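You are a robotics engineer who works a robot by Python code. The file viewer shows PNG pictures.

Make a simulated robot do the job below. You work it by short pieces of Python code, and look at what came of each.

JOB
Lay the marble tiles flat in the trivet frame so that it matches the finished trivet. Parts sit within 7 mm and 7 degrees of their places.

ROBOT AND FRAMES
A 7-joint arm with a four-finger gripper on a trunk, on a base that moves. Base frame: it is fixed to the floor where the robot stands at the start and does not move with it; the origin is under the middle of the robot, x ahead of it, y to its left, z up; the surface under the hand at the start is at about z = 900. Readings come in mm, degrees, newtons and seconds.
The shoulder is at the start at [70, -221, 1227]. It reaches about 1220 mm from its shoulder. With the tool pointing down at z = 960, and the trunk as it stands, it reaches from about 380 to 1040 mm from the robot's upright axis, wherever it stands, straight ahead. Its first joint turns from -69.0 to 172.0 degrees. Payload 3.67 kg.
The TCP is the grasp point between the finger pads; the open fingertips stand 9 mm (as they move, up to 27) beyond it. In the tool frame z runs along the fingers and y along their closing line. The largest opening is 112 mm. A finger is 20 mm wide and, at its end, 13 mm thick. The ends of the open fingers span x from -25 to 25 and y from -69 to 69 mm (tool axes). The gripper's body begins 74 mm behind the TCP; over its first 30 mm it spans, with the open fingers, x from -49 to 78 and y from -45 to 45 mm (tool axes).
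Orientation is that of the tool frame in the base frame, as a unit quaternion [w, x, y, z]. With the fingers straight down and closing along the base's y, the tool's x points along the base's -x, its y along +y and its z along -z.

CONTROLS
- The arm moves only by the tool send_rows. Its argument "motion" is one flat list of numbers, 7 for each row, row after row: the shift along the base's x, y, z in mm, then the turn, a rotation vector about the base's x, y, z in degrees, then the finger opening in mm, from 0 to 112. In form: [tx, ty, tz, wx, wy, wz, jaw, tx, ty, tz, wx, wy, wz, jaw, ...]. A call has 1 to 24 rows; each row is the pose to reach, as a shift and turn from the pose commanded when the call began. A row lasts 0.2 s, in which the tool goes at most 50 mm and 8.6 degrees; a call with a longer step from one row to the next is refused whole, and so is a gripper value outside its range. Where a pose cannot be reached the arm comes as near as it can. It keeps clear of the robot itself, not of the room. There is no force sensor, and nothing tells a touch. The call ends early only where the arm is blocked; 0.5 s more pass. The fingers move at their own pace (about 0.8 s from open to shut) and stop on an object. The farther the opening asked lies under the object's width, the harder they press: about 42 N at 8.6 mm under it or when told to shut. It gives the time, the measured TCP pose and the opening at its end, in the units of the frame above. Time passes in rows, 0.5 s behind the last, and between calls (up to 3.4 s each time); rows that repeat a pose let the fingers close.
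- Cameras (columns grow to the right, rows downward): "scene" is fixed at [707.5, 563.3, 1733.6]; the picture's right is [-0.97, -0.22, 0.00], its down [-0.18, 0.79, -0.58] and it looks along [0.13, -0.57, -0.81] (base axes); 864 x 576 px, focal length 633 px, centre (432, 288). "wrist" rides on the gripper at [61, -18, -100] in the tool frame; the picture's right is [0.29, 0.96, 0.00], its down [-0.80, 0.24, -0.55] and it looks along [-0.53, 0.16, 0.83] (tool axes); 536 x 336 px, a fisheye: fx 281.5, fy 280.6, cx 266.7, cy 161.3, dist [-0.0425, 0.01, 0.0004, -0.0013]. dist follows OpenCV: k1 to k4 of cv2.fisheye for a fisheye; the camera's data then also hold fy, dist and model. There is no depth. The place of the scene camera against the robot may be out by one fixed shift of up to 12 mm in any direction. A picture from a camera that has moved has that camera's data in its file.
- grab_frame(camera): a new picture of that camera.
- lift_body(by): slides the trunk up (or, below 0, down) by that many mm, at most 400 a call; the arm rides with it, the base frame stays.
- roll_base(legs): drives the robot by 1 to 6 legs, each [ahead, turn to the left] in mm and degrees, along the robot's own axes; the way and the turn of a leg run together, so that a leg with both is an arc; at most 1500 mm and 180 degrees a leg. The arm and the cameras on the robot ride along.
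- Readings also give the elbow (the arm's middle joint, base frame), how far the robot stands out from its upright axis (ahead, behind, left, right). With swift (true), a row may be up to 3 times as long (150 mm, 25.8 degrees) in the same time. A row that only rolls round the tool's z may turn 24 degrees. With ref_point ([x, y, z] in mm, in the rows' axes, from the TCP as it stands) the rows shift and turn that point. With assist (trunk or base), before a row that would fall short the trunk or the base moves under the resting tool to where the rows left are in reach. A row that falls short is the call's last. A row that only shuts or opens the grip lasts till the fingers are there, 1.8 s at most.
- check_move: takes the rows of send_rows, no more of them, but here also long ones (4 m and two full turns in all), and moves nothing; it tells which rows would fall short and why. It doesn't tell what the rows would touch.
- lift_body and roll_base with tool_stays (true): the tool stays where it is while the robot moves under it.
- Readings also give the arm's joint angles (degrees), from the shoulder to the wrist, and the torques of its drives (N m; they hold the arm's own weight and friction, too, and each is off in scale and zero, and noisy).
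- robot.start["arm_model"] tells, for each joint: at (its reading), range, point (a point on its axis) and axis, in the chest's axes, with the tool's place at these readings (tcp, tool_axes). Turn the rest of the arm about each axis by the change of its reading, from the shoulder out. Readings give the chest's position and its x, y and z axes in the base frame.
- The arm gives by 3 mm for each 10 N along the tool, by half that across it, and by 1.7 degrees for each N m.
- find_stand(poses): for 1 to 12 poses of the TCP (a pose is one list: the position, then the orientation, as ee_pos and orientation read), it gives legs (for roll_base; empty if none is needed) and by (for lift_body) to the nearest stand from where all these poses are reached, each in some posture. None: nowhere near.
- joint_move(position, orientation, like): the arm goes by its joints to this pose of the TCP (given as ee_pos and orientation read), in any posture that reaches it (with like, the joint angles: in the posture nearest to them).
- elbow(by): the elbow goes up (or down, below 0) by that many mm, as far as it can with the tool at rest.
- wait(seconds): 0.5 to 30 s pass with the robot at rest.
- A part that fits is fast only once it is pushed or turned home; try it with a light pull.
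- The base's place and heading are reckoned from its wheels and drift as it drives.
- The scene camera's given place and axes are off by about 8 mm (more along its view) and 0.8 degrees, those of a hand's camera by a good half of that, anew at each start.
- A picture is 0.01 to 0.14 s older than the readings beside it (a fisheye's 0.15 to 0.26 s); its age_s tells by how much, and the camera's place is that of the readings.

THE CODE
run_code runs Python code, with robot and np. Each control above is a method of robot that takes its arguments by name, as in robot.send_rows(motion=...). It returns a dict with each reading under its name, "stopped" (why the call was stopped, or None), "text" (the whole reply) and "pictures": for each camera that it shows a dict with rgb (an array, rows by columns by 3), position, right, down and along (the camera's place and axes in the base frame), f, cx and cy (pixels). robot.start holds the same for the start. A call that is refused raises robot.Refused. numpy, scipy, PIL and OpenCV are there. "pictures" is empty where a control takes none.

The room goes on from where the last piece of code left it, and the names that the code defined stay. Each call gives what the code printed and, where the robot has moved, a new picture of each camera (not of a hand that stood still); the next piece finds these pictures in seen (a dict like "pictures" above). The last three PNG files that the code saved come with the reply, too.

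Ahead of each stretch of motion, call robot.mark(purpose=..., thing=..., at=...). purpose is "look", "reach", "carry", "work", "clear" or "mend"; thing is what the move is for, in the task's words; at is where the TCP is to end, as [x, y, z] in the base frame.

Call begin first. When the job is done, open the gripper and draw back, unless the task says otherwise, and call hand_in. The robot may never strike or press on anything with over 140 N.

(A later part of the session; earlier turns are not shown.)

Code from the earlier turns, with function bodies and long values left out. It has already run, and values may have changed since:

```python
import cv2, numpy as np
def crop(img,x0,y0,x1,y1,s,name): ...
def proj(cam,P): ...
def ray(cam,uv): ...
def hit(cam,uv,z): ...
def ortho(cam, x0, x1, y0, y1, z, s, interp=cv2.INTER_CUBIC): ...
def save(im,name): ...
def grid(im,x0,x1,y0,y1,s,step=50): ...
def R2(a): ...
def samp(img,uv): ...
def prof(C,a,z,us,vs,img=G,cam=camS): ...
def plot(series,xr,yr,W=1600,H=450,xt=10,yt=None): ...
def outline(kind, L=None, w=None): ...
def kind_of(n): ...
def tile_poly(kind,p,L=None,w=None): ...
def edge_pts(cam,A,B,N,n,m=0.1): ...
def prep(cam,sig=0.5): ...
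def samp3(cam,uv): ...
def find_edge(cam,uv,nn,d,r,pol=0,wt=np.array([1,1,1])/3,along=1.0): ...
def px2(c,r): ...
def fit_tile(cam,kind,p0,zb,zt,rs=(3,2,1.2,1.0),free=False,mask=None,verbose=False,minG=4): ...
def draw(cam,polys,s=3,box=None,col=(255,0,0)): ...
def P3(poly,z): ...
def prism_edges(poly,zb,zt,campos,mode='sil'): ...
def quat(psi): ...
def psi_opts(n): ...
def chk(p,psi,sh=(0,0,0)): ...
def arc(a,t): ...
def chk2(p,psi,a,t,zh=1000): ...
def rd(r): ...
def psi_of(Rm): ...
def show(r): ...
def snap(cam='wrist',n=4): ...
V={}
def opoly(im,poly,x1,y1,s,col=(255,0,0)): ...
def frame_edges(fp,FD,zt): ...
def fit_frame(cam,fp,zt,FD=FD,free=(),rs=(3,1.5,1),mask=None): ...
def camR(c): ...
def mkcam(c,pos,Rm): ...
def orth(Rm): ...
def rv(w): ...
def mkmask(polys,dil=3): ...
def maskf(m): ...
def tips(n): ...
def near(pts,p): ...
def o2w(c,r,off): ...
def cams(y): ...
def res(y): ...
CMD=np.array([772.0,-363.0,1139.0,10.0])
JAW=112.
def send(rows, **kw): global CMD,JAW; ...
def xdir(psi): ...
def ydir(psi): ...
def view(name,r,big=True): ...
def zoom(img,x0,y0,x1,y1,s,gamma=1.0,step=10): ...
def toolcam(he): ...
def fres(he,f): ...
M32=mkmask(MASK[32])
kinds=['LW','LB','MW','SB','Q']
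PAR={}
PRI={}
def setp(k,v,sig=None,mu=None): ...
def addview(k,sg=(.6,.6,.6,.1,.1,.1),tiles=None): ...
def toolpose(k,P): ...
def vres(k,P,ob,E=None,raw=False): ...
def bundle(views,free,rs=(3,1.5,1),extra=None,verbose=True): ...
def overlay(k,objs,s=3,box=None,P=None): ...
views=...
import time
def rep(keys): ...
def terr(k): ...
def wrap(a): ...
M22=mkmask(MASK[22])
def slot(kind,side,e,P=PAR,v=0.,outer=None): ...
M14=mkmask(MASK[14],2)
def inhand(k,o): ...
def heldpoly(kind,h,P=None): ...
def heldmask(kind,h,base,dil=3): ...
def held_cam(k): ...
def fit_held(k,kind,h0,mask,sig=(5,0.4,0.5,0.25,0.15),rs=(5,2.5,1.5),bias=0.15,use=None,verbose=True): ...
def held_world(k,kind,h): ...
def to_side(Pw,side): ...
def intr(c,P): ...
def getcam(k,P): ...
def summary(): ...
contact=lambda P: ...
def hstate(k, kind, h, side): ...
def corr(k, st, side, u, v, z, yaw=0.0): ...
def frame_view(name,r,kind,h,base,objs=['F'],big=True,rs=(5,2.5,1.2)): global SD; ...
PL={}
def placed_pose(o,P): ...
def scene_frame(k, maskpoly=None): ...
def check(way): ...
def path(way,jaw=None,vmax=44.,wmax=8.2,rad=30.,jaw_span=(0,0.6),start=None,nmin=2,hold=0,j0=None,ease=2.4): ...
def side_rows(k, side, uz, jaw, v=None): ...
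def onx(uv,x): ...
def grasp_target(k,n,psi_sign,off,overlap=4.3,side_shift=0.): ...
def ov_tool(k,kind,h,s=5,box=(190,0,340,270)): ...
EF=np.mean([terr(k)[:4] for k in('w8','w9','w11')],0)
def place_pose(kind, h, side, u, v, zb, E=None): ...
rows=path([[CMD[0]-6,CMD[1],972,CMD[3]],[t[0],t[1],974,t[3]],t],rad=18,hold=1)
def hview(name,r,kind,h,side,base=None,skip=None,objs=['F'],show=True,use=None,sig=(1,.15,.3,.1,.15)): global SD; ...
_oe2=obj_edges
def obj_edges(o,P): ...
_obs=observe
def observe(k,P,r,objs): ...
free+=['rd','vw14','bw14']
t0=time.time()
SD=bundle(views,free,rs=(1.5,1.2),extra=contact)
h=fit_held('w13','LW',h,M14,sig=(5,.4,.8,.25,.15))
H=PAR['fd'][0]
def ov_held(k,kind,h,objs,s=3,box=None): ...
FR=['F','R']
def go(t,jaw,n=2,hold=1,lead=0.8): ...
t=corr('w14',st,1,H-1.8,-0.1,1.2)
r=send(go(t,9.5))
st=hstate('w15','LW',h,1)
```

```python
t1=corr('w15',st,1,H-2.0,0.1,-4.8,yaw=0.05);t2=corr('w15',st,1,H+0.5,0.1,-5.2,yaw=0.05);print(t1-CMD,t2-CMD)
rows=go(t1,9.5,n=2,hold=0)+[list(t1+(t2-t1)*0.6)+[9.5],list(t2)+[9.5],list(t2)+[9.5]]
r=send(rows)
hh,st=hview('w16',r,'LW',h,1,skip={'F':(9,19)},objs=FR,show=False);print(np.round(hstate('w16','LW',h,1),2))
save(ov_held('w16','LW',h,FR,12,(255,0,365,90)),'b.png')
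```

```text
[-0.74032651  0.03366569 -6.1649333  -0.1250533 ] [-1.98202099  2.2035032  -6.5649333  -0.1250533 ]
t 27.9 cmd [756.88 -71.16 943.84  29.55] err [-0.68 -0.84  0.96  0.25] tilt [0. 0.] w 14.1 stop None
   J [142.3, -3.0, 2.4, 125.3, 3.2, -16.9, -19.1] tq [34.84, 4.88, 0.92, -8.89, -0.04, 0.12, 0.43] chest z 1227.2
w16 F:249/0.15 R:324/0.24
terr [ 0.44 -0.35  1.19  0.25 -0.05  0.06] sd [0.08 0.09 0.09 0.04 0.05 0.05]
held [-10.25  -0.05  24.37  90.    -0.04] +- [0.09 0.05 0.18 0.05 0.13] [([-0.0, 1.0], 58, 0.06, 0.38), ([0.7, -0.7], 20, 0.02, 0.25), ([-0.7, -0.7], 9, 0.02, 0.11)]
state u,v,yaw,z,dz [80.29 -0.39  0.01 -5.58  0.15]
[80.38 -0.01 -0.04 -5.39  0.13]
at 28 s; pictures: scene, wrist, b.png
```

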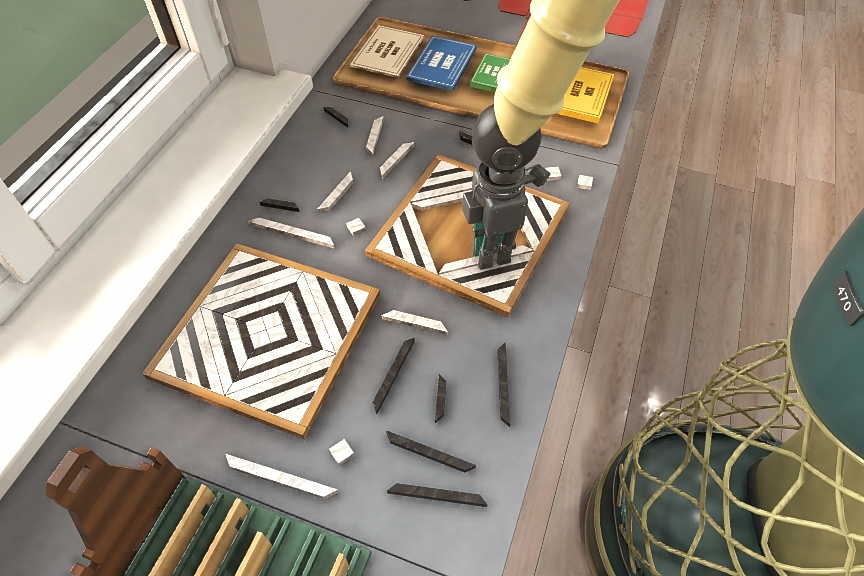

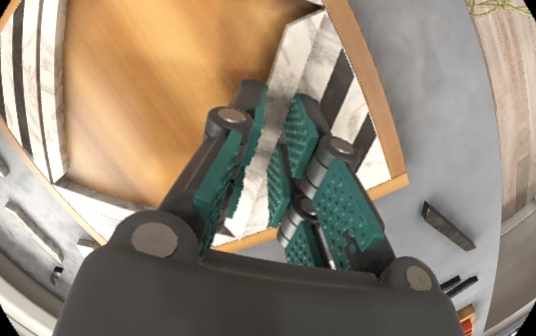

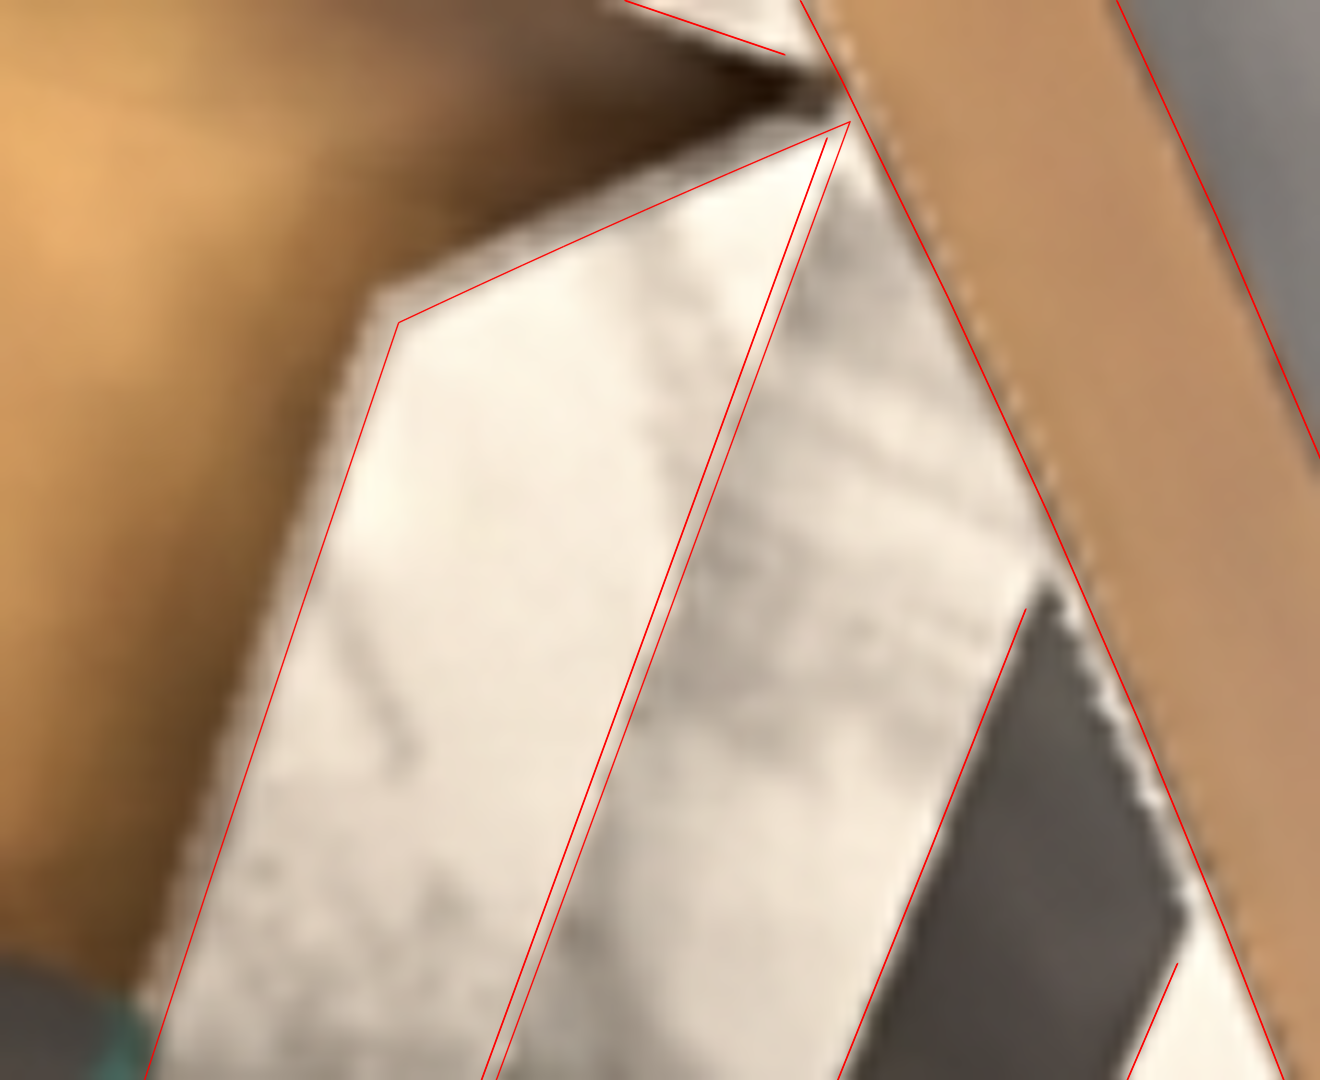

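```python
robot.mark(purpose='clear',thing='long white marble tile',at=[float(v) for v in CMD[:3]])
r=send([list(CMD)+[22],list(CMD)+[22]])
def pview(name,r,placed,skip,base=None,objs=None,rs=(3,1.5,1.2)):
    global SD
    view(name,r,False);V[name]['mask']=M22 if base is None else base;V[name]['skip']=skip;addview(name,(1.5,1.5,1.5,.12,.12,.2))
    objs=FR if objs is None else objs
    SD=bundle({name:objs},['v'+name,'b'+name],rs=(5,2.5,1.2),verbose=False)
    for o in placed: PRI[o]=(PAR[o].copy(),np.array([2,2,1.]))
    SD=bundle({name:objs+placed},['v'+name,'b'+name]+placed,rs=rs);rep(placed);print('terr',np.round(terr(name),2))
    save(ov_held(name,None,None,objs+placed),'w.png')
PL['PC']=('LW',1);setp('PC',[H-0.5,0,0],[2,2,1]);PAR['PA']=np.array([78,0.5,0.])
pview('w17',r,['PA','PC'],{'F':(9,19),'PA':(0,),'PC':(0,)})
save(zoom(V['w17']['rgb'],200,0,350,260,5),'a.png')
```

```text
t 28.9 cmd [756.88 -71.16 943.84  29.55] err [ 0.12 -0.74  1.26  0.25] tilt [-0.03  0.11] w 21.4 stop None
   J [142.3, -2.9, 2.5, 125.2, 3.2, -17.0, -19.1] tq [35.59, 5.14, -1.18, -7.33, -0.43, 0.1, 0.12] chest z 1227.2
w17 F:237/0.13 PA:82/0.11 PC:42/0.29 R:333/0.24
PA [76.46  0.36  0.02] +- [0.2  0.43 0.3 ]
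PC [80.18 -0.19 -0.04] +- [0.15 0.28 0.21]
terr [ 0.33  0.69  1.57  0.29 -0.15  0.14]
at 29 s; pictures: scene, wrist, w.png, a.png
```

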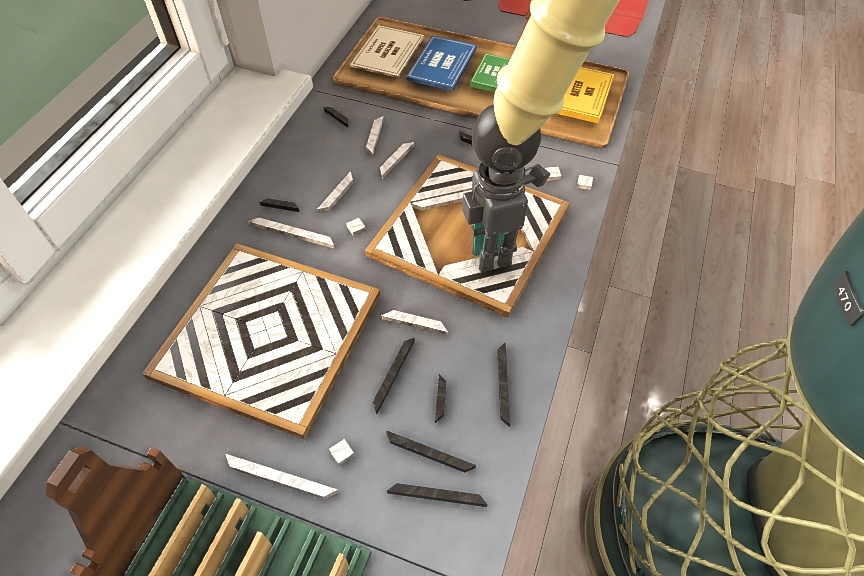

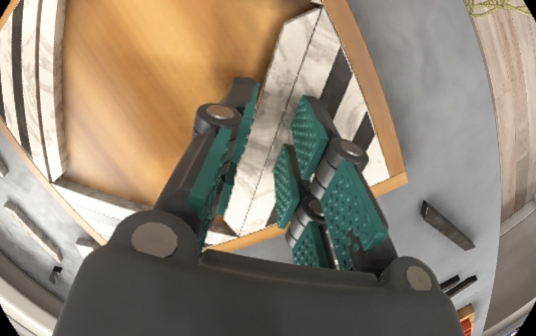

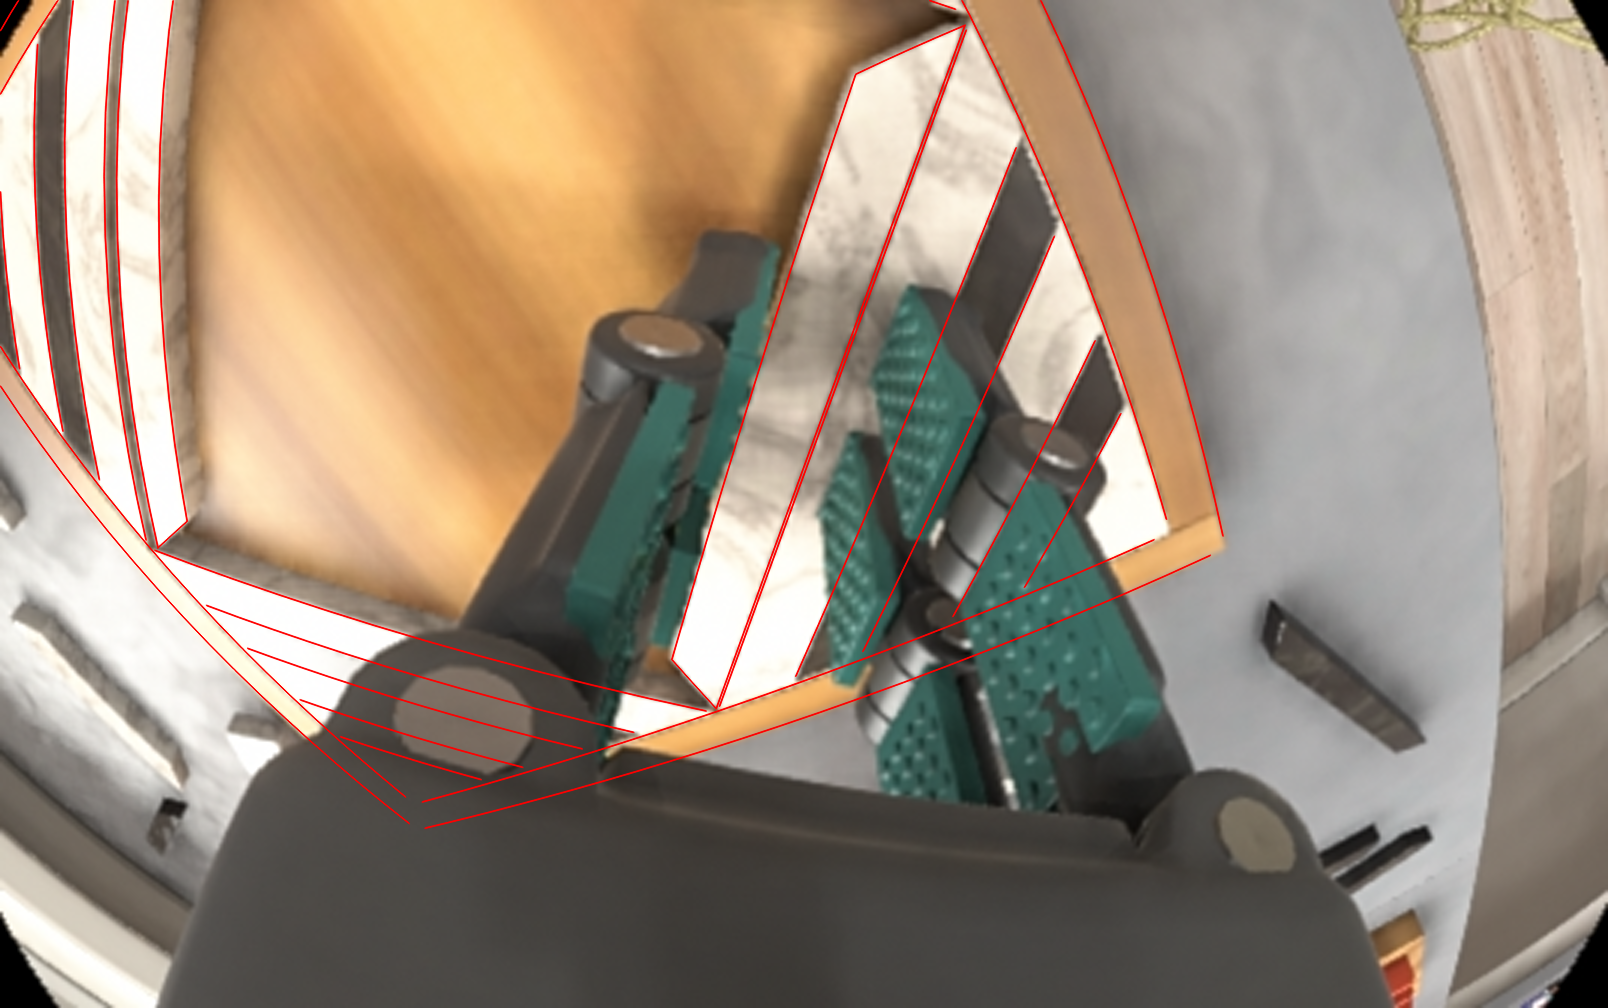

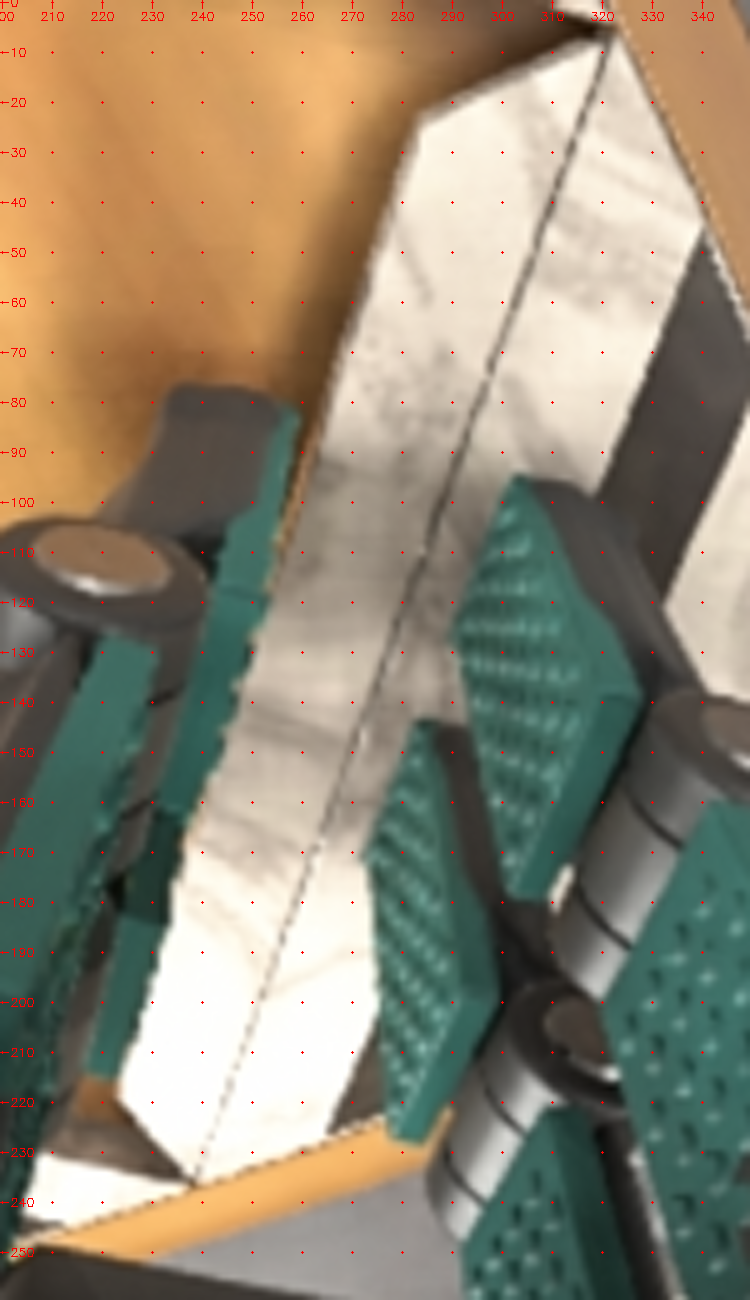

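```python
q11=to_side(toolpose('w11',PAR)[0],-1);q17=to_side(toolpose('w17',PAR)[0],-1);print(q11,q17)
Rs=R2(PAR['fp'][2]-90);c11=V['w11']['cmd'];c0=CMD.copy()
def at(u,z,v=-10):
    d=Rs@np.array([u-q11[0],v-q11[1]]);return [c11[0]+d[0],c11[1]+d[1],z,c11[3]-0.25,22]
z1=c11[2]+0.5;us=q11[0]+0.3
rows=[at(-60,c0[2]+2.5),at(-28,c0[2]+3),at(6,c0[2]-1),at(30,z1),at(38,z1),at(us-1.5,z1),at(us,z1),at(us,z1)]
robot.mark(purpose='mend',thing='first long white marble tile',at=[float(v) for v in rows[-1][:3]])
r=send(rows)
p=PAR['LW2'];psi=wrap(p[2]-90);g=p[:2]+xdir(psi)*12
robot.mark(purpose='reach',thing='long white marble tile',at=[float(g[0]),float(g[1]),932])
b=[at(us-3,z1),at(us-8,z1+3)];c=np.array(b[-1][:4])
rows=b+path([[c[0],c[1],972,c[3]],[g[0]-1,g[1],972,psi],[g[0]-1,g[1],950,psi]],jaw=26,rad=20,hold=1,start=c);print(np.round(rows,1))
r=send(rows)
def tview(name,r,objs,target,base,fit=True):
    global SD
    view(name,r,False);V[name]['mask']=base;V[name]['skip']={'F':(4,9,14,19)};addview(name,(1.2,1.2,1.0,.12,.12,.2))
    SD=bundle({name:objs},['v'+name,'b'+name],rs=(8,4,2),verbose=False)
    PRI[target]=(PAR[target].copy(),np.array([1.,1.,0.5]))
    SD=bundle({name:objs},['v'+name,'b'+name,target],rs=(2,1.2));print('terr',np.round(terr(name),2),'sd',np.round(SD['v'+name],2),target,np.round(PAR[target],2),np.round(PAR[target]-PRI[target][0],2))
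    save(ov_held(name,None,None,objs),'w.png')
M26=np.maximum(M22,M32)
tview('w18',r,['LW2','SB2','Q2'],'LW2',M26)
V['s18']=snap('scene');crop(np.clip(V['s18']['rgb'],0,255).astype(np.uint8),360,145,580,320,7,'b.png');print(scene_frame('s18')-PAR['fp'])
```

```text
[ 43.3584386  -26.68667853  20.39308646] [-74.45321234  -9.42921855  28.87461214]
t 30.6 cmd [ 814.88 -174.42  937.5    29.76] err [-1.38 -1.08  0.3   0.03] tilt [-0.17  0.19] w 21.5 stop None
   J [139.7, 6.0, -5.5, 119.2, -2.5, -20.3, -25.6] tq [38.79, -1.81, -1.96, -9.91, -0.68, 0.47, 0.28] chest z 1227.2
[[ 813.4 -171.8  937.5   29.8   22. ]
 [ 810.9 -167.5  940.5   29.8   22. ]
 [ 810.9 -167.5  954.3   29.8   22. ]
 [ 839.  -156.1  972.    26.    22. ]
 [ 877.3 -140.6  972.    20.8   22. ]
 [ 915.6 -125.2  972.    15.7   22. ]
 [ 953.9 -109.7  972.    10.5   22. ]
 [ 992.2  -94.2  972.     5.3   26. ]
 [1030.6  -78.7  972.     0.2   26. ]
 [1068.7  -63.3  970.5   -5.    26. ]
 [1076.1  -60.3  953.9   -6.    26. ]
 [1076.1  -60.3  950.    -6.    26. ]
 [1076.1  -60.3  950.    -6.    26. ]]
t 33.4 cmd [1076.09  -60.29  950.     -5.96] err [ 1.51  0.29 -0.3   0.01] tilt [-0.1   0.23] w 25.7 stop None
   J [121.3, -5.3, -8.9, 74.6, 14.3, -48.1, 6.1] tq [52.1, 2.42, -3.27, -14.66, -0.31, 0.11, 0.03] chest z 1227.3
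w18 LW2:123/0.19
terr [ 1.21  0.21 -0.2  -0.04 -0.05  0.19] sd [0.78 0.77 0.54 0.12 0.12 0.19] LW2 [1088.9   -61.44   83.92] [-0.13  0.1  -0.11]
[-0.06299901 -0.0969355   0.01516359]
at 33 s; pictures: scene, wrist, w.png, b.png
```

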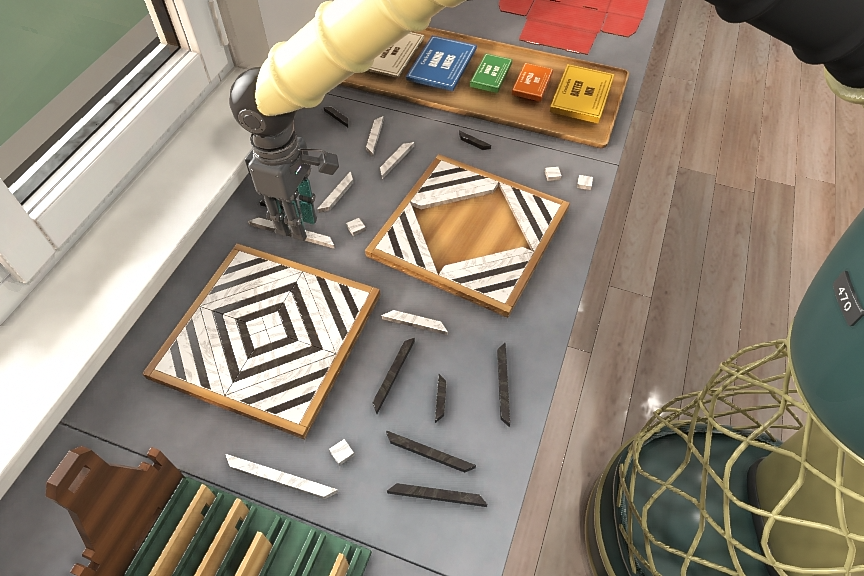

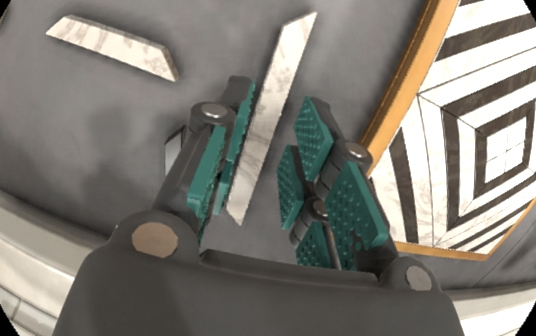

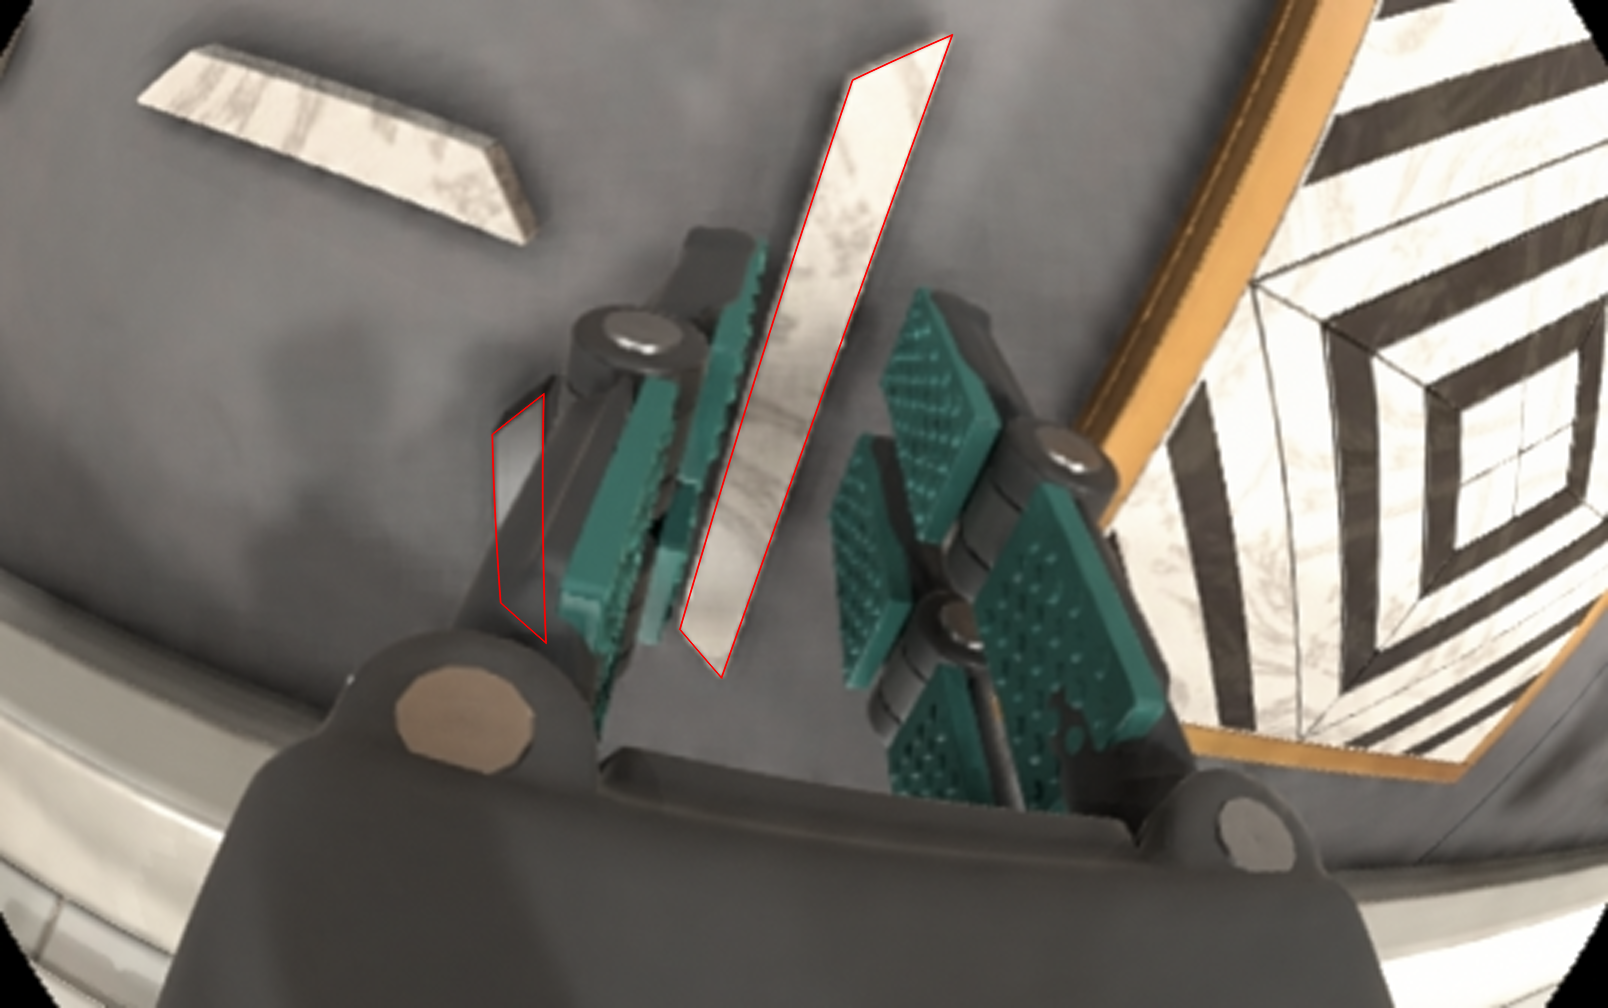

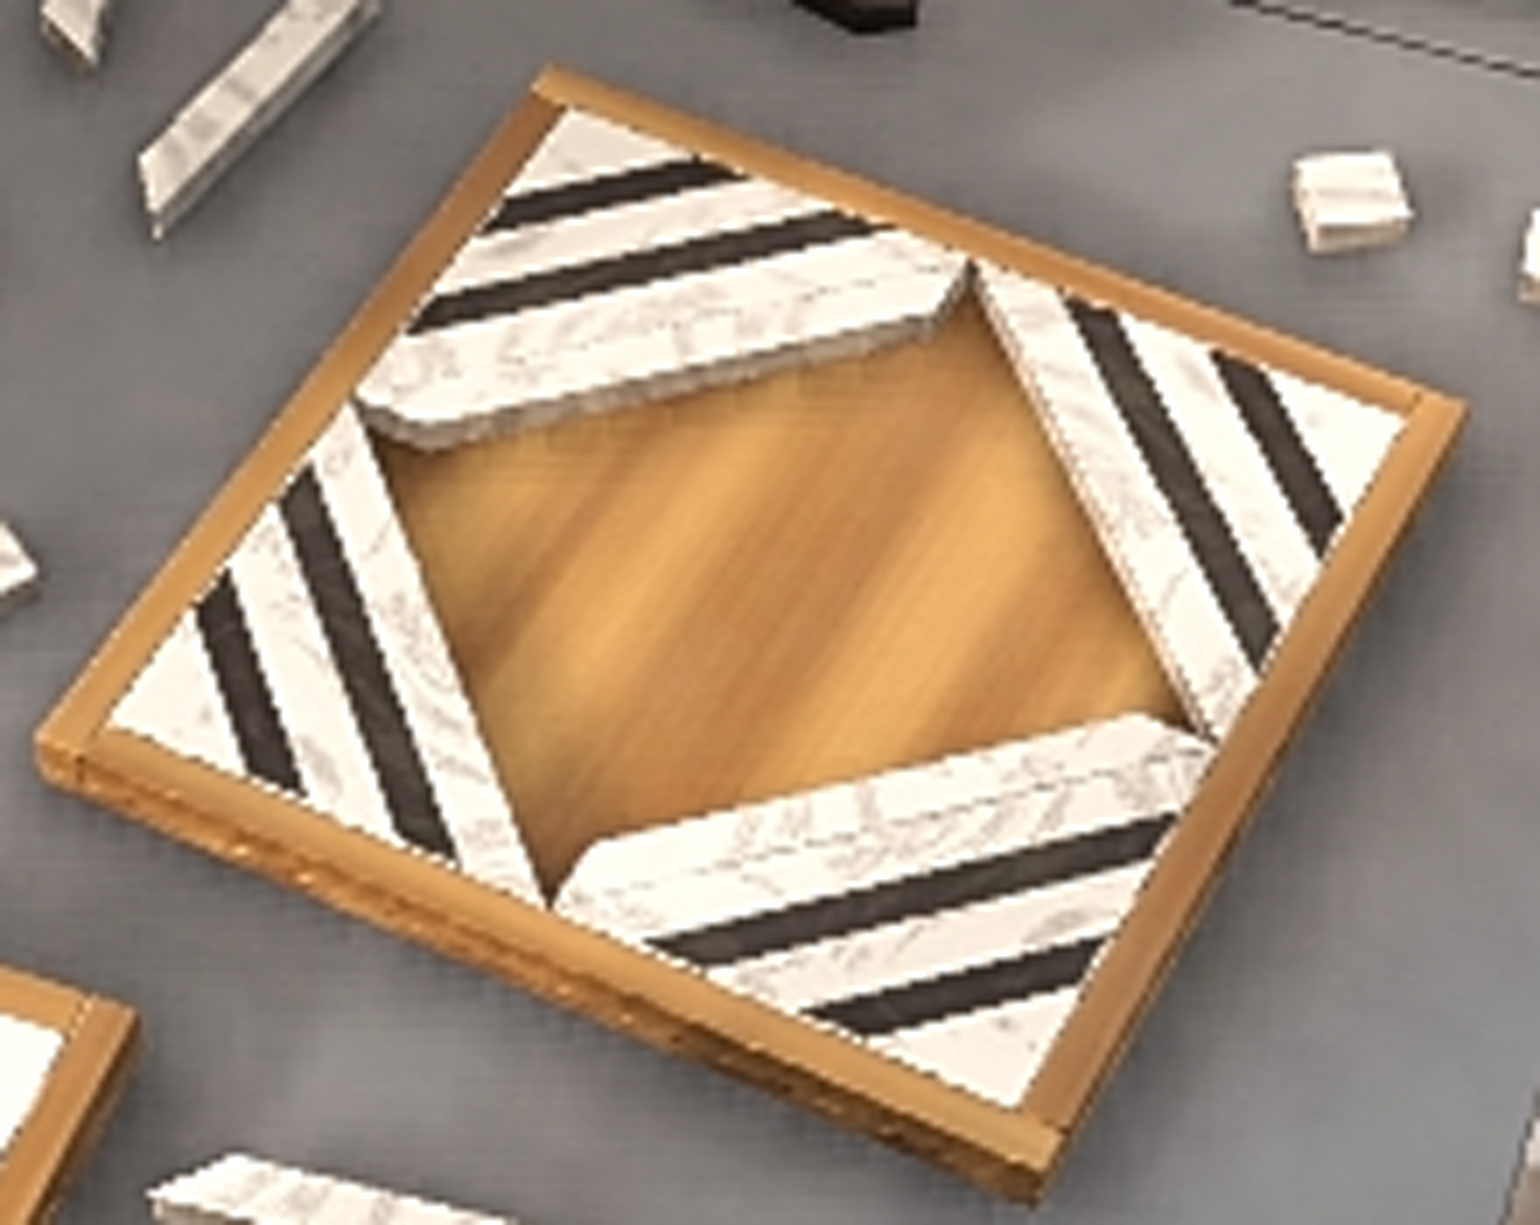

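```python
def do_grasp(k,n,sign,off,overlap=3.9,open_=None,side_shift=0.,under=4.3,zbias=0.3):
    kind=kind_of(n);tgt=grasp_target(k,n,sign,off,overlap,side_shift);ez=terr(k)[2];tgt[2]+=ez-(0.5*ez+0.5*zbias)
    op=JAW if open_ is None else open_;cl=round(PAR['d'+kind][1]+0.3-under,1);c=CMD.copy();print('move',np.round(tgt-c,2))
    rows=[[*(c+(tgt-c)*0.75)[:2],c[2]+(tgt[2]-c[2])*0.3,(c+(tgt-c)*0.75)[3],op],[*tgt[:2],c[2]+(tgt[2]-c[2])*0.78,tgt[3],op],list(tgt)+[op],list(tgt)+[op],list(tgt)+[cl],list(tgt)+[cl]]
    return send(rows)
def gview(name,r,kind,h0,base=None,sig=(5,.4,1.0,.25,.15)):
    base=M14 if base is None else base
    view(name,r,False);V[name]['mask']=base;h=fit_held(name,kind,np.array(h0,float),base,sig=sig);print('overlap',round(27-h[2],2))
    save(ov_tool(name,kind,h,4),'a.png');return h
r=do_grasp('w18','LW2',-1,12)
h=gview('w19',r,'LW',[-12,0,23.2,90,0])
```

```text
move [ -0.34  -0.08 -18.61  -0.08]
t 35.0 cmd [1075.75  -60.37  931.39   -6.04] err [0.75 0.17 0.81 0.08] tilt [-0.1   0.23] w 14.2 stop None
   J [120.0, -5.2, -8.8, 74.3, 14.3, -47.0, 6.1] tq [53.16, 2.89, -4.08, -15.0, -0.27, -0.03, 0.04] chest z 1227.2
held [-12.41   0.08  23.19  90.14  -0.01] +- [0.1  0.06 0.23 0.06 0.15] [([-0.0, 1.0], 66, 0.0, 0.21), ([0.7, -0.7], 20, 0.01, 0.18), ([-0.7, -0.7], 10, 0.0, 0.08)]
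overlap 3.81
at 35 s; pictures: scene, wrist, a.png
```

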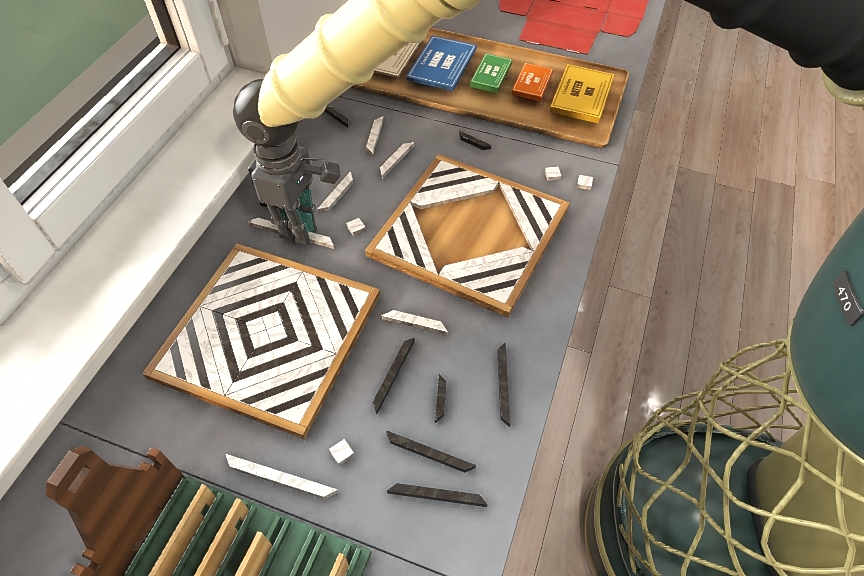

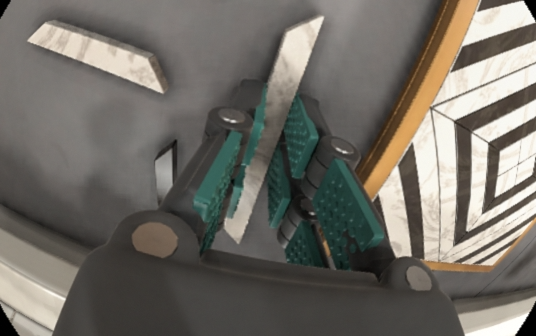

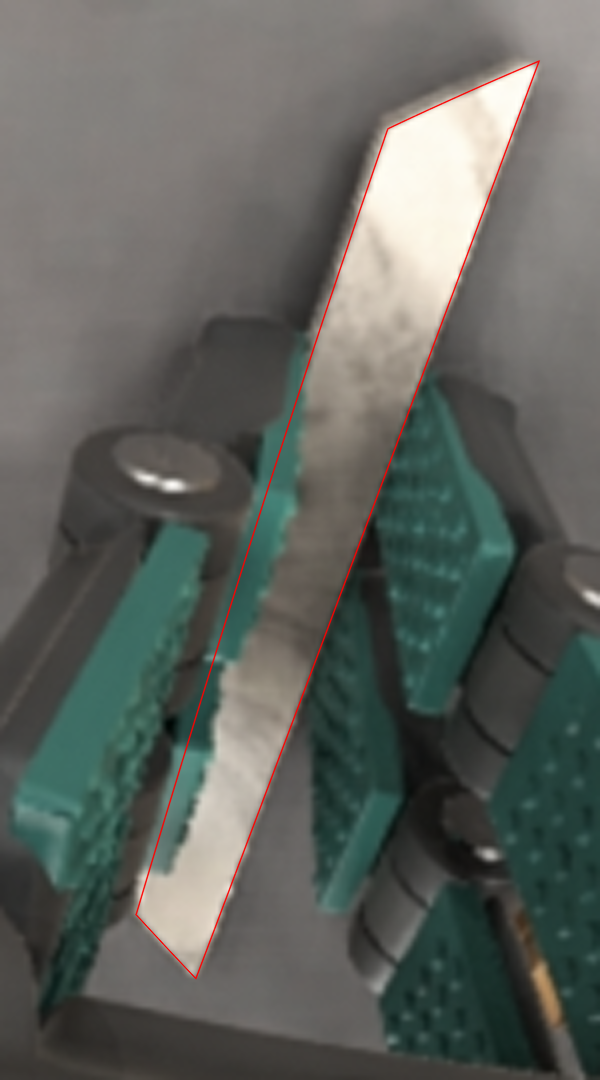

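```python
EF=np.array([0.4,0.3,0.8,0.1])
t=place_pose('LW',h,0,79.5,0,3.5);print(t)
robot.mark(purpose='carry',thing='long white marble tile',at=[float(t[0]),float(t[1]),float(t[2]-9)])
rows=path([[CMD[0],CMD[1],970,CMD[3]],[t[0],t[1],970,t[3]],t],rad=16,hold=1);print(np.round(rows,1))
r=send(rows)
PAR['PA']=np.array([80.3,0.4,0.])
hh,st=hview('w20',r,'LW',h,0,skip={'F':(4,9,14,19)},objs=FR,show=False);st=hstate('w20','LW',h,0);print(np.round(st,2))
save(ov_held('w20','LW',h,FR+['PA','PC']),'w.png')
save(ov_held('w20','LW',h,FR+['PA','PC'],12,(255,0,365,90)),'b.png')
```

```text
[858.81451653 -83.88549327 952.12898885 -60.17887712]
[[1075.8  -60.4  945.4   -6.     9.6]
 [1056.5  -62.5  970.   -10.8    9.6]
 [1025.2  -65.9  970.   -18.7    9.6]
 [ 993.8  -69.3  970.   -26.5    9.6]
 [ 962.4  -72.7  970.   -34.3    9.6]
 [ 931.1  -76.1  970.   -42.1    9.6]
 [ 899.7  -79.5  970.   -50.     9.6]
 [ 868.3  -82.9  969.5  -57.8    9.6]
 [ 858.8  -83.9  956.1  -60.2    9.6]
 [ 858.8  -83.9  952.1  -60.2    9.6]
 [ 858.8  -83.9  952.1  -60.2    9.6]]
t 37.5 cmd [858.81 -83.89 952.13 -60.18] err [ 3.39 -0.11  0.87  0.02] tilt [-0.06 -0.1 ] w 14.2 stop None
   J [136.6, -13.7, -10.3, 111.5, 34.6, -30.9, 41.3] tq [40.67, 5.4, -6.42, -9.62, -0.27, 0.13, 0.17] chest z 1228.8
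w20 F:271/0.20 R:360/0.29
terr [ 2.04  0.41  1.27 -0.04 -0.18  0.12] sd [0.1  0.09 0.1  0.05 0.04 0.04]
held [-12.44   0.22  23.27  90.07  -0.03] +- [0.09 0.05 0.18 0.05 0.12] [([-0.0, 1.0], 65, -0.04, 0.22), ([0.7, -0.7], 20, 0.01, 0.23), ([-0.7, -0.7], 9, 0.04, 0.11)]
state u,v,yaw,z,dz [81.03 -0.65 -0.07  3.85  0.62]
[80.89 -0.63 -0.14  3.93  0.56]
at 38 s; pictures: scene, wrist, w.png, b.png
```

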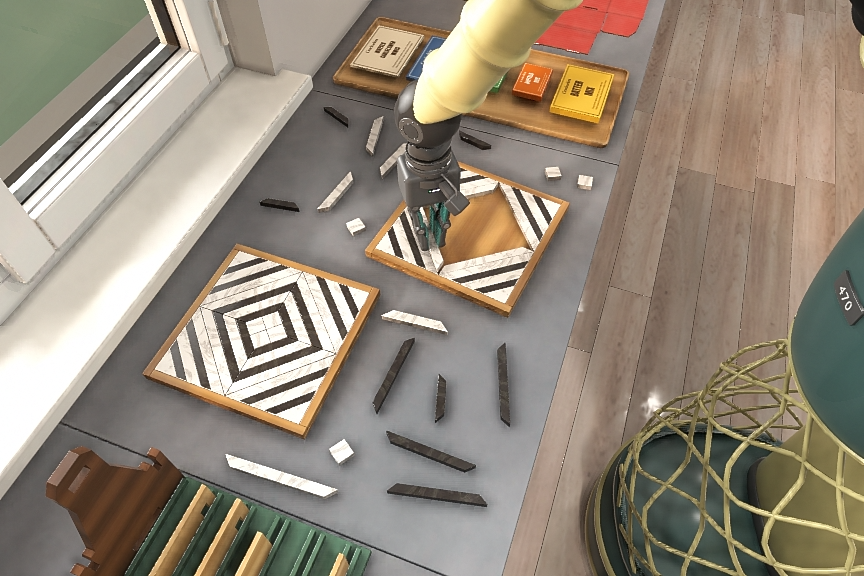

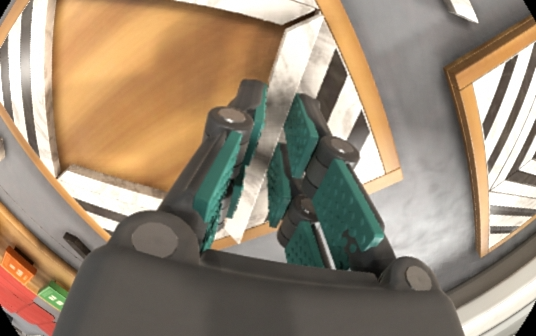

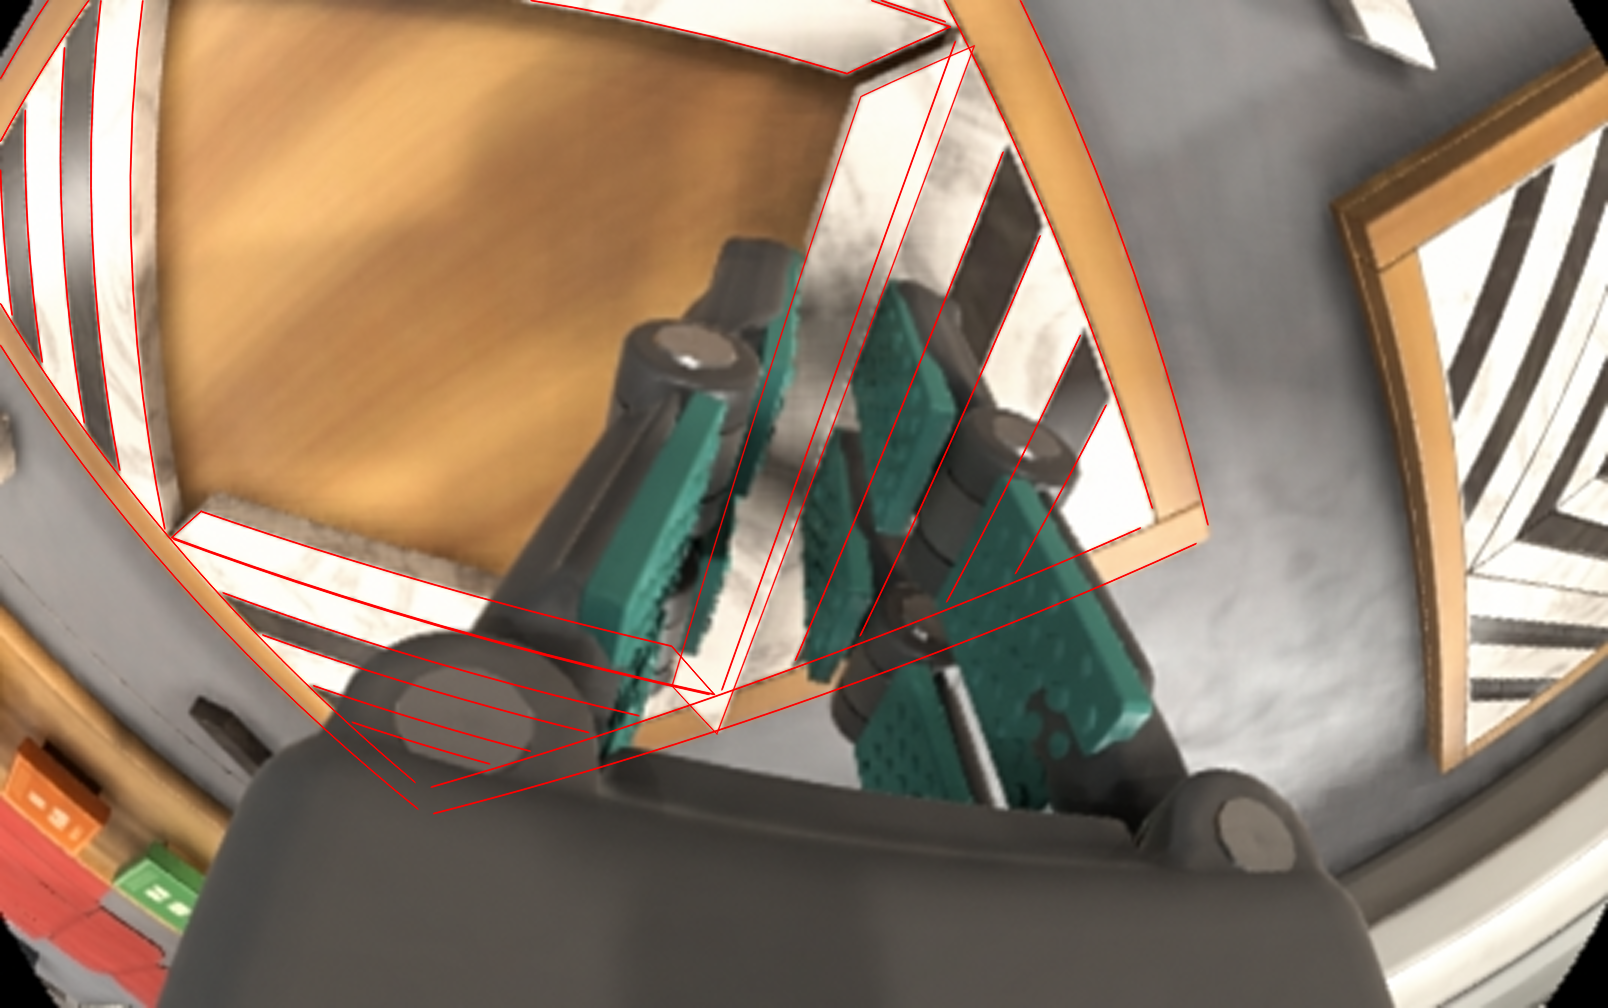

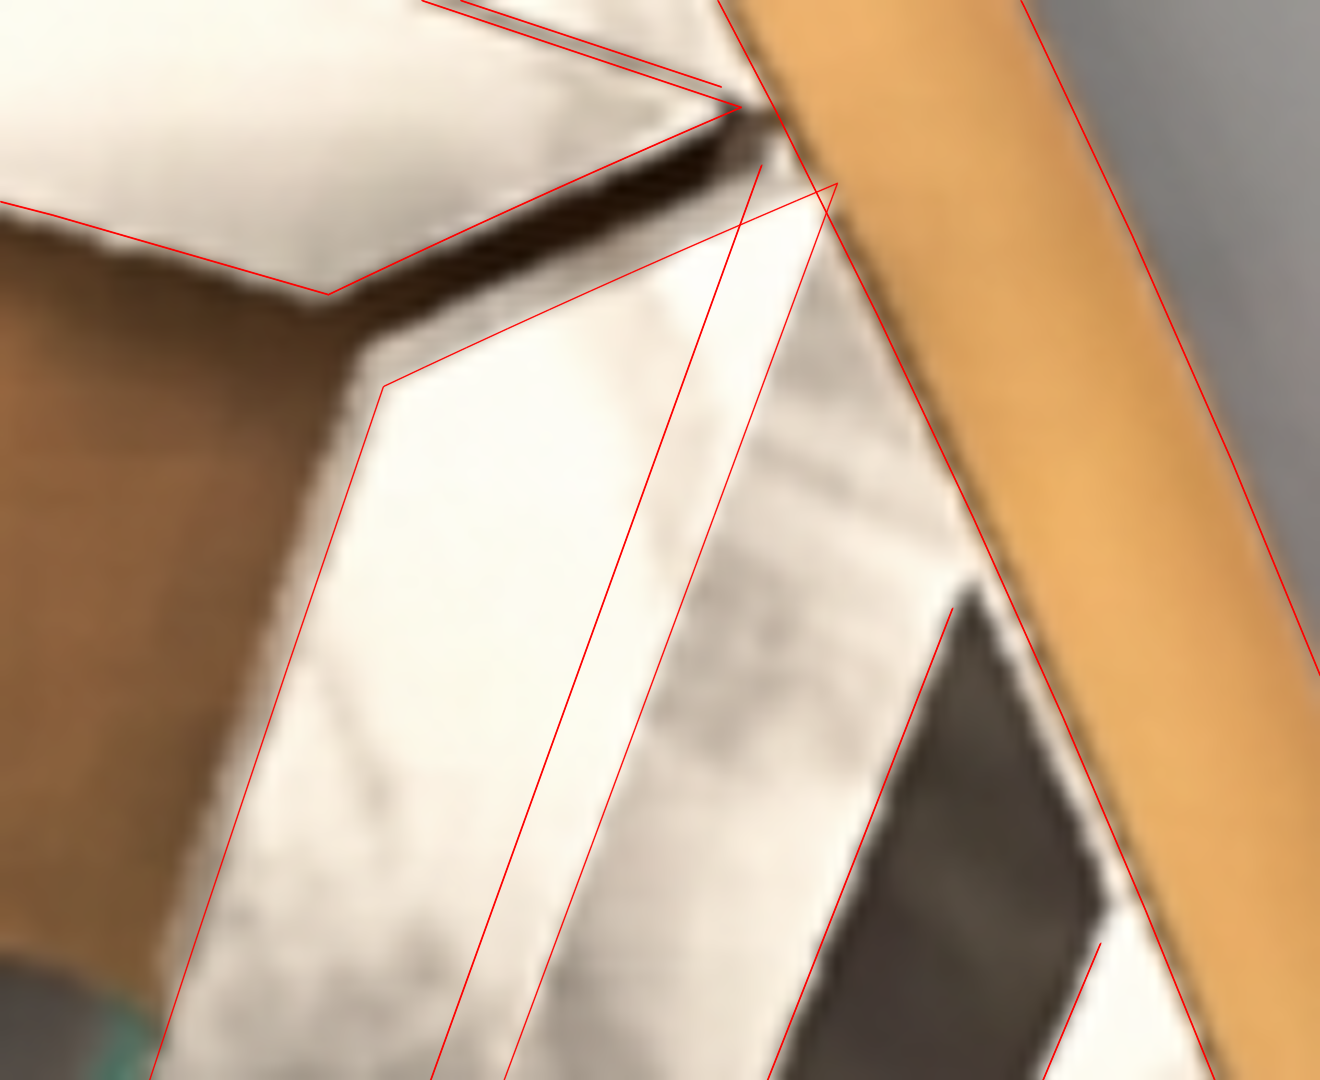

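```python
st=(st+hstate('w20','LW',hh,0))/2
t=corr('w20',st,0,79.7,-0.05,-1.8);print(t-CMD)
c=CMD.copy()
rows=[[*t[:2],c[2]-1.2,t[3],9.6],[*t[:2],c[2]-3.0,t[3],9.6],list(t)+[9.6],list(t)+[9.6]]
r=send(rows)
hh,st=hview('w21',r,'LW',h,0,skip={'F':(4,9,14,19)},objs=FR,show=False);print(np.round(hstate('w21','LW',h,0),2))
save(ov_held('w21','LW',h,FR+['PA','PC'],12,(255,0,365,90)),'b.png')
```

```text
[-1.40234681 -0.14077765 -5.69040916  0.10554851]
t 38.5 cmd [857.41 -84.03 946.44 -60.07] err [0.69 0.43 2.16 0.07] tilt [-0.16 -0.04] w 14.2 stop None
   J [136.3, -13.4, -10.1, 111.8, 34.7, -30.1, 41.0] tq [42.05, 5.92, -7.15, -9.16, -0.24, -0.08, 0.19] chest z 1228.8
w21 F:260/0.20 R:366/0.31
terr [ 1.44  0.48  2.03 -0.07 -0.15  0.09] sd [0.1  0.09 0.09 0.05 0.04 0.04]
held [-12.41   0.18  23.34  90.07  -0.04] +- [0.09 0.05 0.18 0.05 0.13] [([-0.0, 1.0], 65, -0.02, 0.2), ([0.7, -0.7], 20, 0.02, 0.25), ([-0.7, -0.7], 10, -0.0, 0.4)]
state u,v,yaw,z,dz [79.24  0.3   0.01 -1.14  0.53]
[79.14  0.29 -0.06 -0.99  0.45]
at 38 s; pictures: scene, wrist, b.png
```

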